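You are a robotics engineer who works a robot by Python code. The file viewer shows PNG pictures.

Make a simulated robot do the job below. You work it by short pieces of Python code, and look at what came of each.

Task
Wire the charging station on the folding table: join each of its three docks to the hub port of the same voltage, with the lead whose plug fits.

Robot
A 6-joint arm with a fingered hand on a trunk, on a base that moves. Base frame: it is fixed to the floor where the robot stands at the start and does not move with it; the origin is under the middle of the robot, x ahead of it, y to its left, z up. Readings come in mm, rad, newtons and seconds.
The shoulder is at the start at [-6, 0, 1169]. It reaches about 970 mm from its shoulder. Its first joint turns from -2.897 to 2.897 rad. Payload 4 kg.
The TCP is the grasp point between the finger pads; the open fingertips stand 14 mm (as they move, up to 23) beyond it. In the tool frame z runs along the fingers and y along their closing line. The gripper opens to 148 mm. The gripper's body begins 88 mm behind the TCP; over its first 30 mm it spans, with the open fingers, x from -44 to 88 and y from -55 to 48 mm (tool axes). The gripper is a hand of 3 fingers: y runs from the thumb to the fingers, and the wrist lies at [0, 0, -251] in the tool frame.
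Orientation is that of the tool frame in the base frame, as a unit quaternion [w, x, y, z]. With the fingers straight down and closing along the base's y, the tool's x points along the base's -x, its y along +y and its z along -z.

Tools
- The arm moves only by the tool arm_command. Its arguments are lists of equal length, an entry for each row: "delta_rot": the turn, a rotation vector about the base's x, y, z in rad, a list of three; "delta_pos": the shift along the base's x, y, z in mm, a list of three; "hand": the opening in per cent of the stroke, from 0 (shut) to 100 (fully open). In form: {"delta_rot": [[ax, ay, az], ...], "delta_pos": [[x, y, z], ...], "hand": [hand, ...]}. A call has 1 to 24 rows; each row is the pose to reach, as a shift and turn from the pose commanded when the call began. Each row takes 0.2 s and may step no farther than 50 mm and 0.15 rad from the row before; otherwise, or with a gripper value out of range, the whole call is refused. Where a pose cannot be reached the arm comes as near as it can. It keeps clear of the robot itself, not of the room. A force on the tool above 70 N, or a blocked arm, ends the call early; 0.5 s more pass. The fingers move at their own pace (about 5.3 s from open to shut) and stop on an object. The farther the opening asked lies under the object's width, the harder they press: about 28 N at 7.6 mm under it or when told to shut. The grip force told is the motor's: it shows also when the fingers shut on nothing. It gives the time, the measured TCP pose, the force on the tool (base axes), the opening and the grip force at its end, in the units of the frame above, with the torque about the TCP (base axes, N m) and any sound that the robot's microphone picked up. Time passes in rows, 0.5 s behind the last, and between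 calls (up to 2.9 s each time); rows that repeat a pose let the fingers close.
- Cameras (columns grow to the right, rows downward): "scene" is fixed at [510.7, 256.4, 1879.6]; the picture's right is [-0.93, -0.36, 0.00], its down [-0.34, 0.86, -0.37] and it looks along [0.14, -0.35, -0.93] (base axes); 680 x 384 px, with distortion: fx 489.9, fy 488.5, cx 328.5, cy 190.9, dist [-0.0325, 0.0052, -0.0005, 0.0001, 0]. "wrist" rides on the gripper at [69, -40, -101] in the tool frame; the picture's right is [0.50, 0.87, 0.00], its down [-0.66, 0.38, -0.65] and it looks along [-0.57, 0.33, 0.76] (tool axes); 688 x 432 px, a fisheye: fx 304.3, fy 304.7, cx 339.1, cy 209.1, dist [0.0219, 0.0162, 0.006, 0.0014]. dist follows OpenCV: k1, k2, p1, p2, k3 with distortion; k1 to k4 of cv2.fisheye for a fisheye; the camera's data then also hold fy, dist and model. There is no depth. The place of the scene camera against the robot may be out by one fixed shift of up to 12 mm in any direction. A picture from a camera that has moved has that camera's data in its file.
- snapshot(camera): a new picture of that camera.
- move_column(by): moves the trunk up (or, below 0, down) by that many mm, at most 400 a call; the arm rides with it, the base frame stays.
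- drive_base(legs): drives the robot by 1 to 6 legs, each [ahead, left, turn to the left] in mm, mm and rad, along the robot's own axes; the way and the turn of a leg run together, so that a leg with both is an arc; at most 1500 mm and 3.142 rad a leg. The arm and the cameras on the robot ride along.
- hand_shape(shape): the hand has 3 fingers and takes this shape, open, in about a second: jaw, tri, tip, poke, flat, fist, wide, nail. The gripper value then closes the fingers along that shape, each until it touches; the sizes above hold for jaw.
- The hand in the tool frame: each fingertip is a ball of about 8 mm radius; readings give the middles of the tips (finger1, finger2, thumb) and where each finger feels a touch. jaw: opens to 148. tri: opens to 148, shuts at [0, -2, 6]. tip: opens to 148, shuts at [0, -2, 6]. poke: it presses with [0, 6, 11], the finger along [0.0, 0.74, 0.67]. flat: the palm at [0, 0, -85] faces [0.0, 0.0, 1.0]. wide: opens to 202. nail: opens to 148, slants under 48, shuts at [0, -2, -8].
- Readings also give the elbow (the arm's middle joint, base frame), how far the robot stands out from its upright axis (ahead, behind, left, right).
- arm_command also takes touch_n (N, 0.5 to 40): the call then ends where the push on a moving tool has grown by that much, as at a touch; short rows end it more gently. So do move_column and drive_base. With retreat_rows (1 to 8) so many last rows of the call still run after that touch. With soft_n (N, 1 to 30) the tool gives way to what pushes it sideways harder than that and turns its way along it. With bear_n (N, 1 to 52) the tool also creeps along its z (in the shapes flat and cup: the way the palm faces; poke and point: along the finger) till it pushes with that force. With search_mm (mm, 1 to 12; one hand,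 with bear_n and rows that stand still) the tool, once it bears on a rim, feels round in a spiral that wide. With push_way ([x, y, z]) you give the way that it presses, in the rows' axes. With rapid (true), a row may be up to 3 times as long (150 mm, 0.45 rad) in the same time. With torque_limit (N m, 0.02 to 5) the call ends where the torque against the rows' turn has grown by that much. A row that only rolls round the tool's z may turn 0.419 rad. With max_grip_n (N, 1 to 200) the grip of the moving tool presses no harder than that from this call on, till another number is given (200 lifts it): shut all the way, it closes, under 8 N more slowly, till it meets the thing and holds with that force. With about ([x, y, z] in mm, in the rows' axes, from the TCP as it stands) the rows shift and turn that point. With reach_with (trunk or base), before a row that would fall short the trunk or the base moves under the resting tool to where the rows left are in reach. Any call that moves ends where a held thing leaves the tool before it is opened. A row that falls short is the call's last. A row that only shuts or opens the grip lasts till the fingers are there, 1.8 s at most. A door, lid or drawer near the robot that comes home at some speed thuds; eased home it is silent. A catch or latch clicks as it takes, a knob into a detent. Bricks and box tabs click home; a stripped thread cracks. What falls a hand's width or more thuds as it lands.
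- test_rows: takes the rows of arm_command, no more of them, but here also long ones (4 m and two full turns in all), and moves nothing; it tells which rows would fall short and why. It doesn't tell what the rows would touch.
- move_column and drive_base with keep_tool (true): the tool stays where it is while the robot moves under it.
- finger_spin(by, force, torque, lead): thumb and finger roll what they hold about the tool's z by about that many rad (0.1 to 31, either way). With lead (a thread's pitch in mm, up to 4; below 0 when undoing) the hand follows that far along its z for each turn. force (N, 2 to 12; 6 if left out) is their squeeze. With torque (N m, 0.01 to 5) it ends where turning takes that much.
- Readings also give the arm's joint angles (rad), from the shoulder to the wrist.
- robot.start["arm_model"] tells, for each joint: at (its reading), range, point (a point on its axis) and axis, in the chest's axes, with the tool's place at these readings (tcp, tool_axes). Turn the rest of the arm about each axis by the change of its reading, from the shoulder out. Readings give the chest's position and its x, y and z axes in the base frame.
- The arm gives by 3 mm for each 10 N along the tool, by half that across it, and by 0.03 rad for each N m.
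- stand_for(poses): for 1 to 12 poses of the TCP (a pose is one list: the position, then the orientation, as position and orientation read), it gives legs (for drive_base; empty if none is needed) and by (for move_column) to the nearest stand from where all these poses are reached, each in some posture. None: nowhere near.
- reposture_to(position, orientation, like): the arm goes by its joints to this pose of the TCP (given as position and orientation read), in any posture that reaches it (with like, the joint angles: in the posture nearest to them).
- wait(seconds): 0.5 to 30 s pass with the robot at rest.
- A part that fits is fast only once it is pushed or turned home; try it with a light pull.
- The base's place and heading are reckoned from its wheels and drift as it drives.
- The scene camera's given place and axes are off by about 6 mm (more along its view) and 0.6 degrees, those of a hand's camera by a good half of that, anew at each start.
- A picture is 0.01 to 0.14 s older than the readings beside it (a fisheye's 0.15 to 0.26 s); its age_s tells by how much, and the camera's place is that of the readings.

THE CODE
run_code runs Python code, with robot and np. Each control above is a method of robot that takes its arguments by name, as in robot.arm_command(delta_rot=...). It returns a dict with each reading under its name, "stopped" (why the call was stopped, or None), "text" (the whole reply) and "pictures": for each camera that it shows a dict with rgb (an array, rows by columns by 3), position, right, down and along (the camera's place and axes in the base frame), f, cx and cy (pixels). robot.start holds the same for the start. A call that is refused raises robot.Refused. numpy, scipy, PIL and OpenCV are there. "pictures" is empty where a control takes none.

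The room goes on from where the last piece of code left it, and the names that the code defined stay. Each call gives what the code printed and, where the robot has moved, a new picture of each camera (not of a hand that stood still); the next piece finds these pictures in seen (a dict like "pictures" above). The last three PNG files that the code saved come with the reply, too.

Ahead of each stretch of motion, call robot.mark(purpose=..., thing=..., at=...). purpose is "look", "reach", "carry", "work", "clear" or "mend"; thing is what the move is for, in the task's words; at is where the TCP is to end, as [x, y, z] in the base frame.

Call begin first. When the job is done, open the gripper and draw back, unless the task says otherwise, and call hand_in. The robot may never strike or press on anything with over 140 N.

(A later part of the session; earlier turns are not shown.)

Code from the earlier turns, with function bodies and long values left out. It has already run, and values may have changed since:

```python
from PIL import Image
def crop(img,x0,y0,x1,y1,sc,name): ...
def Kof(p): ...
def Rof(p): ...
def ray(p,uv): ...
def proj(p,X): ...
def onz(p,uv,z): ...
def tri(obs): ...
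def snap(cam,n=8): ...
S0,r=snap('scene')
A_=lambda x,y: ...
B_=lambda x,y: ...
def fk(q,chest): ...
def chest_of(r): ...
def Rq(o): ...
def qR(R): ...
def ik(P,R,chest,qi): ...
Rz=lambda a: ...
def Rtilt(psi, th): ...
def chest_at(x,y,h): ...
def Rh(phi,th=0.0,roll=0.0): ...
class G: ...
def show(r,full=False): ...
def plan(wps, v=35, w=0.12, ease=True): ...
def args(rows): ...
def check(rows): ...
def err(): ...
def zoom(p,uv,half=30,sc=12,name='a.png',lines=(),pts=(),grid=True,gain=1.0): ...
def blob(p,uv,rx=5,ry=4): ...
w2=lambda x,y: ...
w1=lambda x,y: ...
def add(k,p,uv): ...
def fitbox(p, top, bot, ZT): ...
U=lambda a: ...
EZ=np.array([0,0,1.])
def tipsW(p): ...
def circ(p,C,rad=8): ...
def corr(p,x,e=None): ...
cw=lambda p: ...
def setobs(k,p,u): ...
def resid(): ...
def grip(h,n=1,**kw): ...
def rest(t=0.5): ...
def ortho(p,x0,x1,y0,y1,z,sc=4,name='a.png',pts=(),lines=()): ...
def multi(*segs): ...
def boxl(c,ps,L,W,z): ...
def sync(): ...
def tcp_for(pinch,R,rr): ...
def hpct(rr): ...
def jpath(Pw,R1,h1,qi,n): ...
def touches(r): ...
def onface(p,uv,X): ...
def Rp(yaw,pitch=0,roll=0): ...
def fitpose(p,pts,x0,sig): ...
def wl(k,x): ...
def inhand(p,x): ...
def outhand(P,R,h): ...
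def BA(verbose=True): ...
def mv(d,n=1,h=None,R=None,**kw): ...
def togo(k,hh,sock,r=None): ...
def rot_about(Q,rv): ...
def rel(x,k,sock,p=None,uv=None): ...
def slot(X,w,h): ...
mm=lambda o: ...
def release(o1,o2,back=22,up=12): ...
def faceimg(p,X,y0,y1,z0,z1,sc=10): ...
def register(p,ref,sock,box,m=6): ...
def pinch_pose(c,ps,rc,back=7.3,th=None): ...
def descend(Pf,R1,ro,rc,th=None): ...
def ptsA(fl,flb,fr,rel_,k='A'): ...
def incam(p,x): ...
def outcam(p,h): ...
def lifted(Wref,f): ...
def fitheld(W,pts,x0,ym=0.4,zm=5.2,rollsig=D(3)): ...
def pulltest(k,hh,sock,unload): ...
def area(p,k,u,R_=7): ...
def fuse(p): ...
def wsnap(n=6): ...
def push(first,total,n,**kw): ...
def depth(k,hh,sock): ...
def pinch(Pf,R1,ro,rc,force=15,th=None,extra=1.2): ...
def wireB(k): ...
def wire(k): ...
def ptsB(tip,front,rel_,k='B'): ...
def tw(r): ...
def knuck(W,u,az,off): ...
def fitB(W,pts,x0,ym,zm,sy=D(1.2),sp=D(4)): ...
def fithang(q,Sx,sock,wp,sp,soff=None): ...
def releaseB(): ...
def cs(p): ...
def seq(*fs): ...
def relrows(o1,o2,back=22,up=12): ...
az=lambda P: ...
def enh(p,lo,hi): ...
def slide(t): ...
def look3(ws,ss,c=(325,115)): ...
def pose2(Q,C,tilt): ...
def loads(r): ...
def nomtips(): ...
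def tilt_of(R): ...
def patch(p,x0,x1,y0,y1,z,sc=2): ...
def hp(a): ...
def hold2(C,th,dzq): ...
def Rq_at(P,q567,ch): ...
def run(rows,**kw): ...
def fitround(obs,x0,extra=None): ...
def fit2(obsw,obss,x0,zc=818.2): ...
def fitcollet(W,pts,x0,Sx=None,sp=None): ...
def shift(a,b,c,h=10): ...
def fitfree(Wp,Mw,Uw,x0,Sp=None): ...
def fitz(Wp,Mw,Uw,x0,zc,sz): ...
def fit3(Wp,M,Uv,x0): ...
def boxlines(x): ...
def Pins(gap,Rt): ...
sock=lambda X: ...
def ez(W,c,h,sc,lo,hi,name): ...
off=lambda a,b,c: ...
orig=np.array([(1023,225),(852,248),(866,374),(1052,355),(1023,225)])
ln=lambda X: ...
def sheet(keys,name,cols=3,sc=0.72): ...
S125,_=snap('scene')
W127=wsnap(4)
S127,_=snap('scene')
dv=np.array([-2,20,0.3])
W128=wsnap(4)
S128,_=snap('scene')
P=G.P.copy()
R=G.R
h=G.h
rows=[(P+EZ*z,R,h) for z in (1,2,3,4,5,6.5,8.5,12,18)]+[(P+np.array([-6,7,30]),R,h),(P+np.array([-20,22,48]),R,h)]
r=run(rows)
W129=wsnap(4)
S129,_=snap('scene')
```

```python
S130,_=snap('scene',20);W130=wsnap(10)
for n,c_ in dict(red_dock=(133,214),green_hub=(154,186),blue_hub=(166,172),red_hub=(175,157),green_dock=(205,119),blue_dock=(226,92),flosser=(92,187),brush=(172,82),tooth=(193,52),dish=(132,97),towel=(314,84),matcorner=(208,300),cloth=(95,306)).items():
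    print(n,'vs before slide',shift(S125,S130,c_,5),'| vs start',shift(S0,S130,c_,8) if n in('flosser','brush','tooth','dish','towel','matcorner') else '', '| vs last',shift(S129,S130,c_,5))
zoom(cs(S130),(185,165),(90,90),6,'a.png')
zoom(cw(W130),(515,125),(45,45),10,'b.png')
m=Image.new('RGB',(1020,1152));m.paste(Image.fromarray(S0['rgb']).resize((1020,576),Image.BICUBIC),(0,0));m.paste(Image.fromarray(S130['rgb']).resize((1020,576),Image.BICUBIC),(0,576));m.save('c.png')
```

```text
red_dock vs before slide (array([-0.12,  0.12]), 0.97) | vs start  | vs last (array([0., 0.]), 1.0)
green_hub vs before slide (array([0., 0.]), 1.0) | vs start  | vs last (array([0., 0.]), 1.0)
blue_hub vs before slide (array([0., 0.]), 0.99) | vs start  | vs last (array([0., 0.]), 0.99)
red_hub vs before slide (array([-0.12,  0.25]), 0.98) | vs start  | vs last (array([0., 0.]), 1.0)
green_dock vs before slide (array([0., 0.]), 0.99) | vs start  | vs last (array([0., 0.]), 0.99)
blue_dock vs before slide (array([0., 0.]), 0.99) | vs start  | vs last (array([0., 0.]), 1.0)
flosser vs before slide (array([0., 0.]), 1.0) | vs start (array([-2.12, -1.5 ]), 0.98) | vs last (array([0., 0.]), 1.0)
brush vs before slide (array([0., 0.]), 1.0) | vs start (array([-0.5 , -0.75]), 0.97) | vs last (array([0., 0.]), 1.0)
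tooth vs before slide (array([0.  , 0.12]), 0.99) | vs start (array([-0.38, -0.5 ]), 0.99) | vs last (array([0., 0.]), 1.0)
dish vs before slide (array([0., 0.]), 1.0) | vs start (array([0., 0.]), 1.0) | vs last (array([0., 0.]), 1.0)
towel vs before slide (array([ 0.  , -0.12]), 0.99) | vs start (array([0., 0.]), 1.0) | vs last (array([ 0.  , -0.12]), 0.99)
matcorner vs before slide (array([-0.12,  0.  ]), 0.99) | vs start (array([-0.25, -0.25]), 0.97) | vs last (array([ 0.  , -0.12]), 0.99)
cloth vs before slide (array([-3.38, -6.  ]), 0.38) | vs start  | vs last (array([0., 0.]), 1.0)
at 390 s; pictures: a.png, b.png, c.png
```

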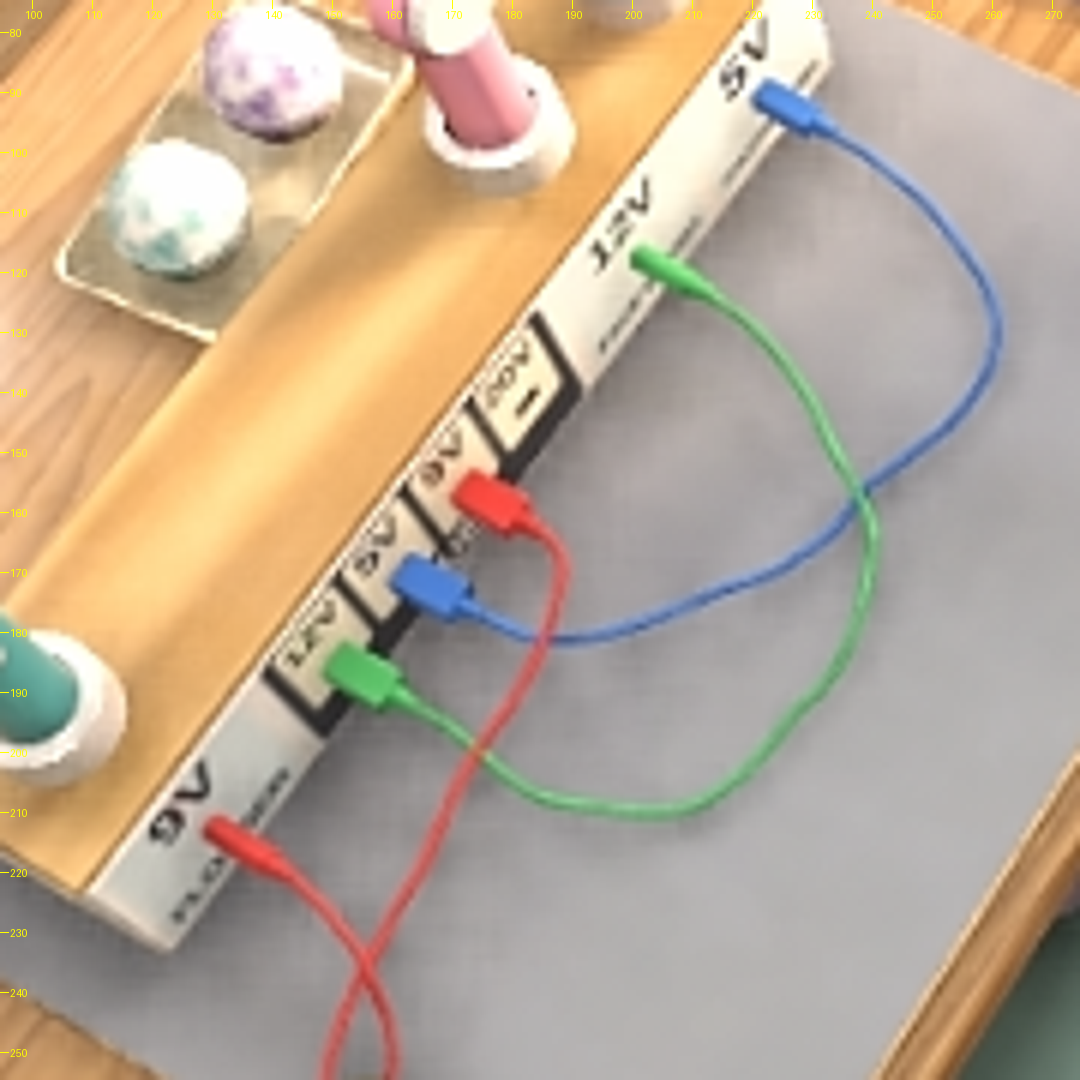

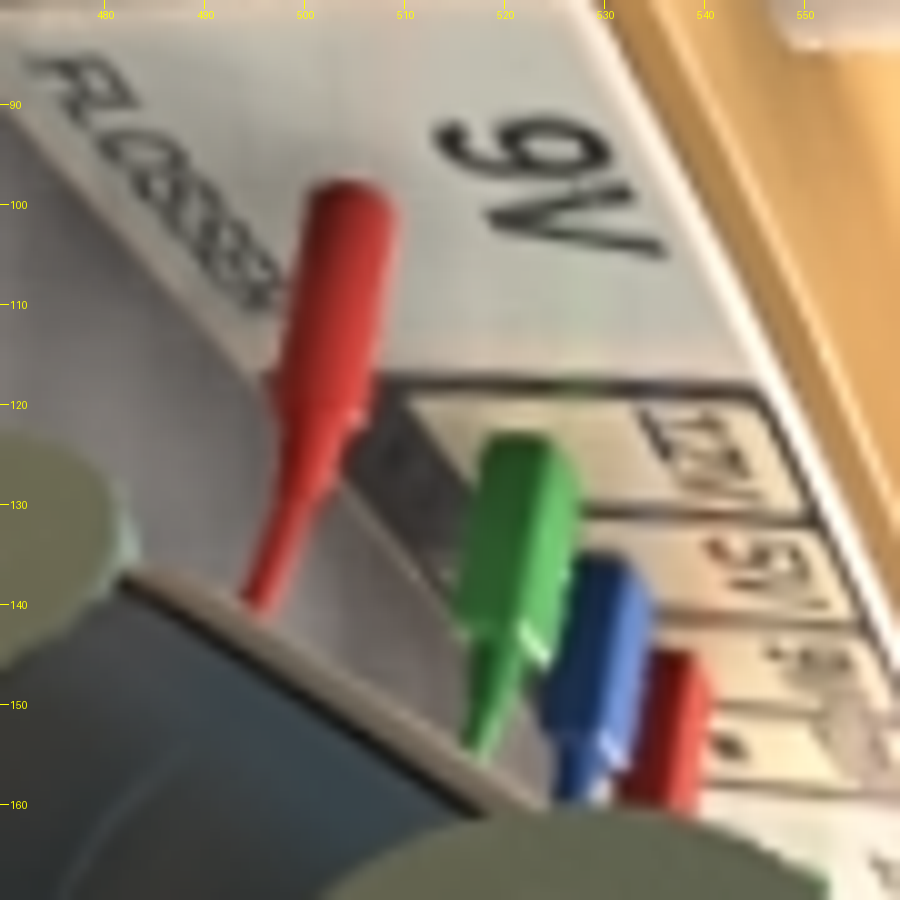

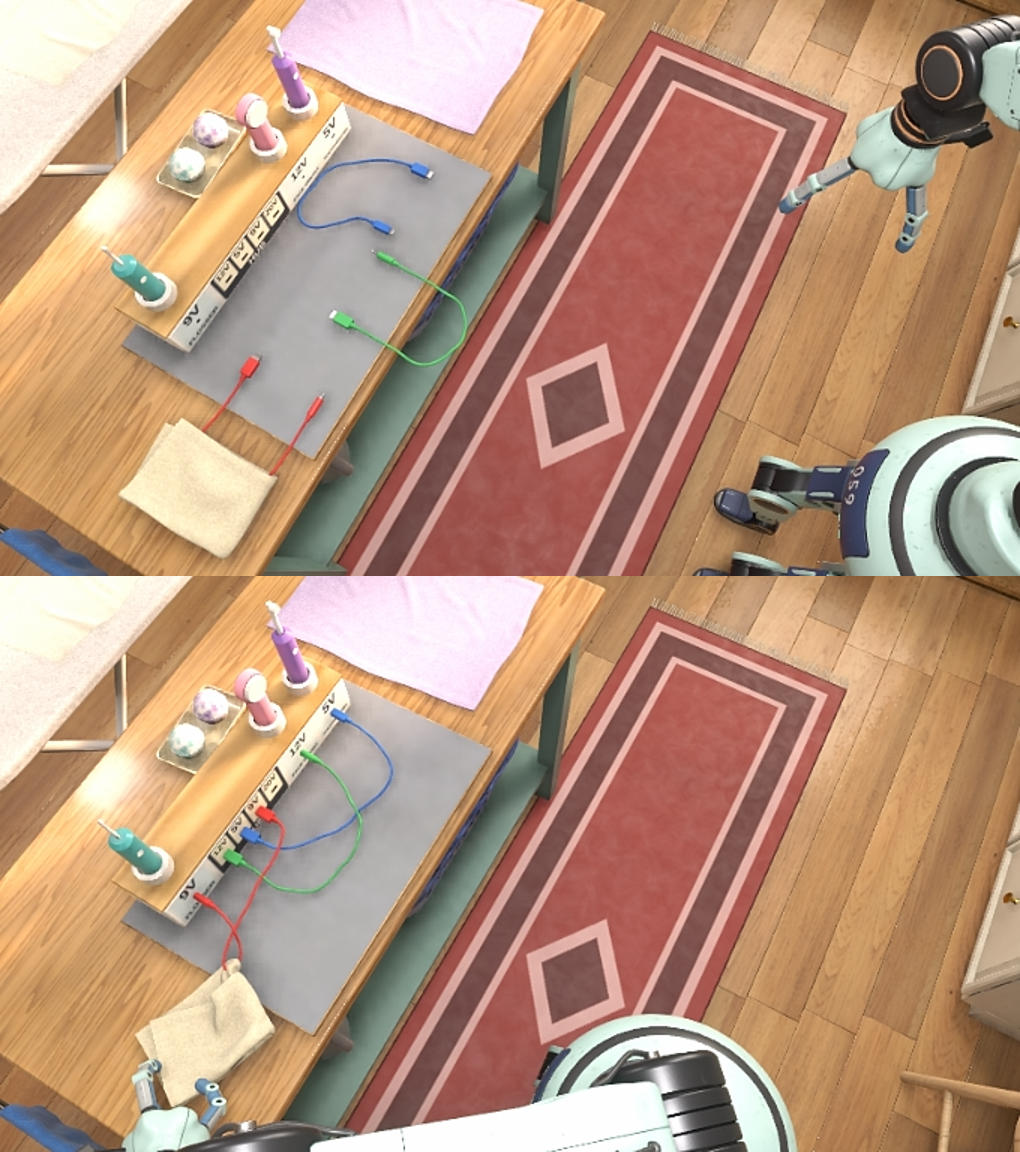

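```python
Pe=np.array([840,330,1010.])
rows=plan([(Pe,G.R,80)],v=16,w=.1)
print(len(rows),robot.test_rows(**args(rows))['text'].split('\n')[0])
robot.mark(purpose="clear",thing="charging station",at=[float(v) for v in Pe])
r=run(rows);show(r)
S131,_=snap('scene',20)
for n,c_ in dict(red_dock=(133,214),green_hub=(154,186),blue_hub=(166,172),red_hub=(175,157),green_dock=(205,119),blue_dock=(226,92),cloth=(95,306),clothC=(181,303),snag=(154,262)).items(): print(n,shift(S130,S131,c_,5))
zoom(cs(S131),(175,215),(105,145),4,'a.png')
ortho(cs(S131),820,1100,-100,400,818,sc=2.7,name='b.png',lines=[orig])
```

```text
11 every row is in reach
time: 392.9
position: [839.1, 328.5, 1010.3]
orientation: [0.225, 0.917, -0.079, 0.32]
wrist_force: [-0.6, 0.3, -0.1]
torque: [-0.04, 0.04, 0.01]
grip_width: 117.2
gripper_force: 0.0
fingertips: [[57.6, 32.6, 5.9], [-58.4, 33.0, 6.0], [-0.1, -67.2, 6.5]]
joint angles: [-0.686, 0.494, 0.0, 2.1, 1.831, -0.866, 0.372]
joints allow a turn about the tool's z of: [2.618, -3.316]
chest position: [340.9, 176.4, 1170.5]
red_dock (array([0., 0.]), 1.0)
green_hub (array([0., 0.]), 1.0)
blue_hub (array([0., 0.]), 0.99)
red_hub (array([0., 0.]), 1.0)
green_dock (array([0., 0.]), 0.99)
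blue_dock (array([0., 0.]), 1.0)
cloth (array([0., 0.]), 1.0)
clothC (array([0., 0.]), 1.0)
snag (array([0., 0.]), 1.0)
at 393 s; pictures: scene, wrist, a.png, b.png
```

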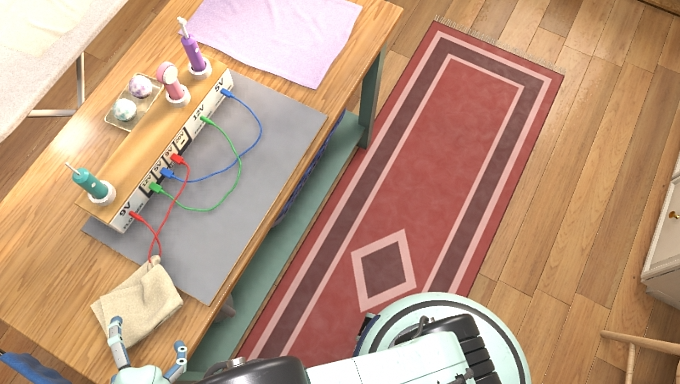

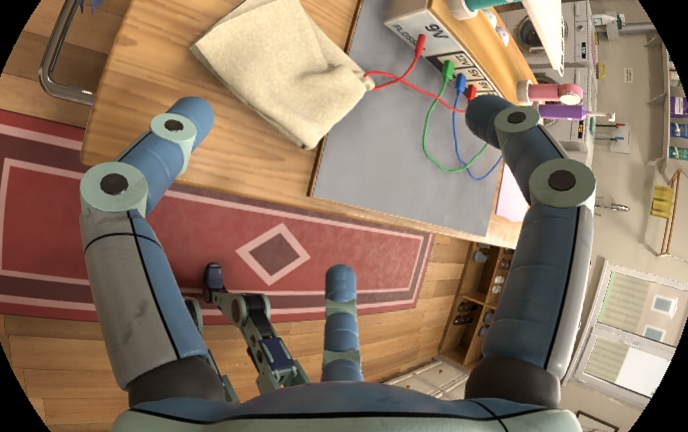

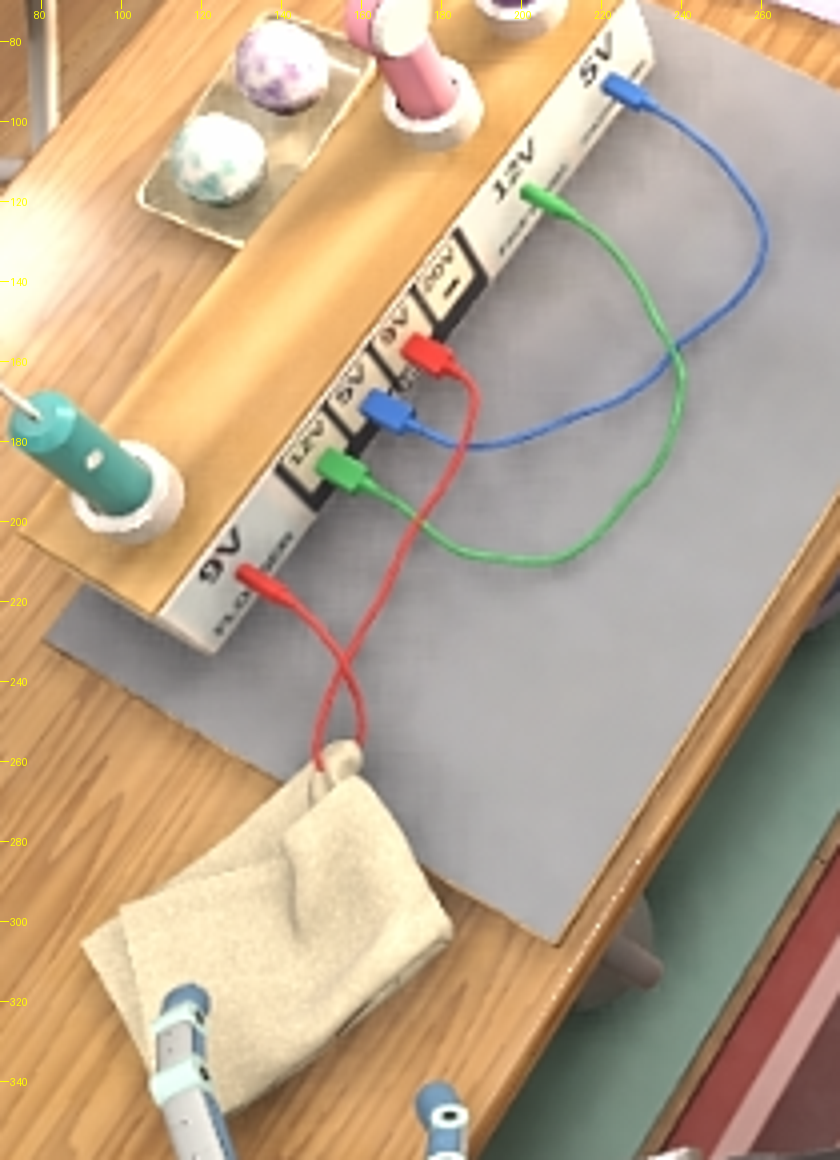

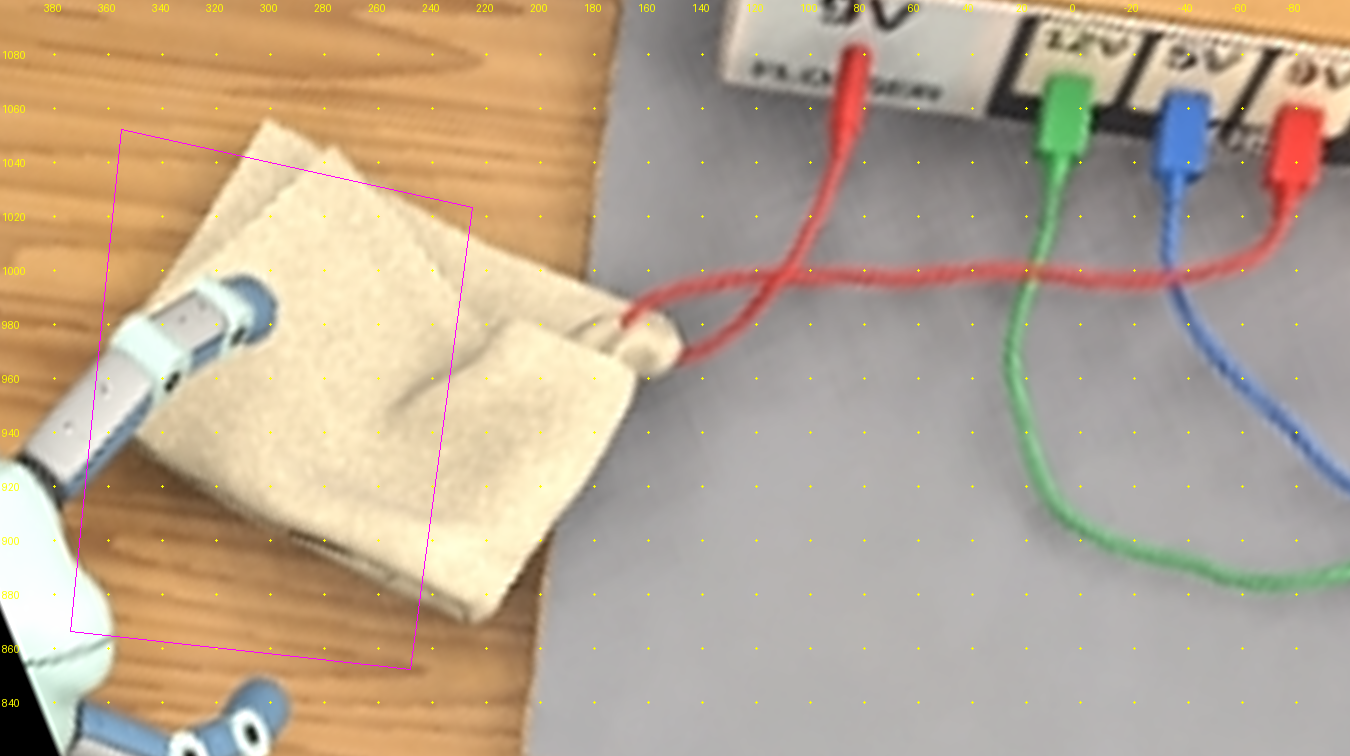

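Request:
hand_in()

```text
Handed in.
```

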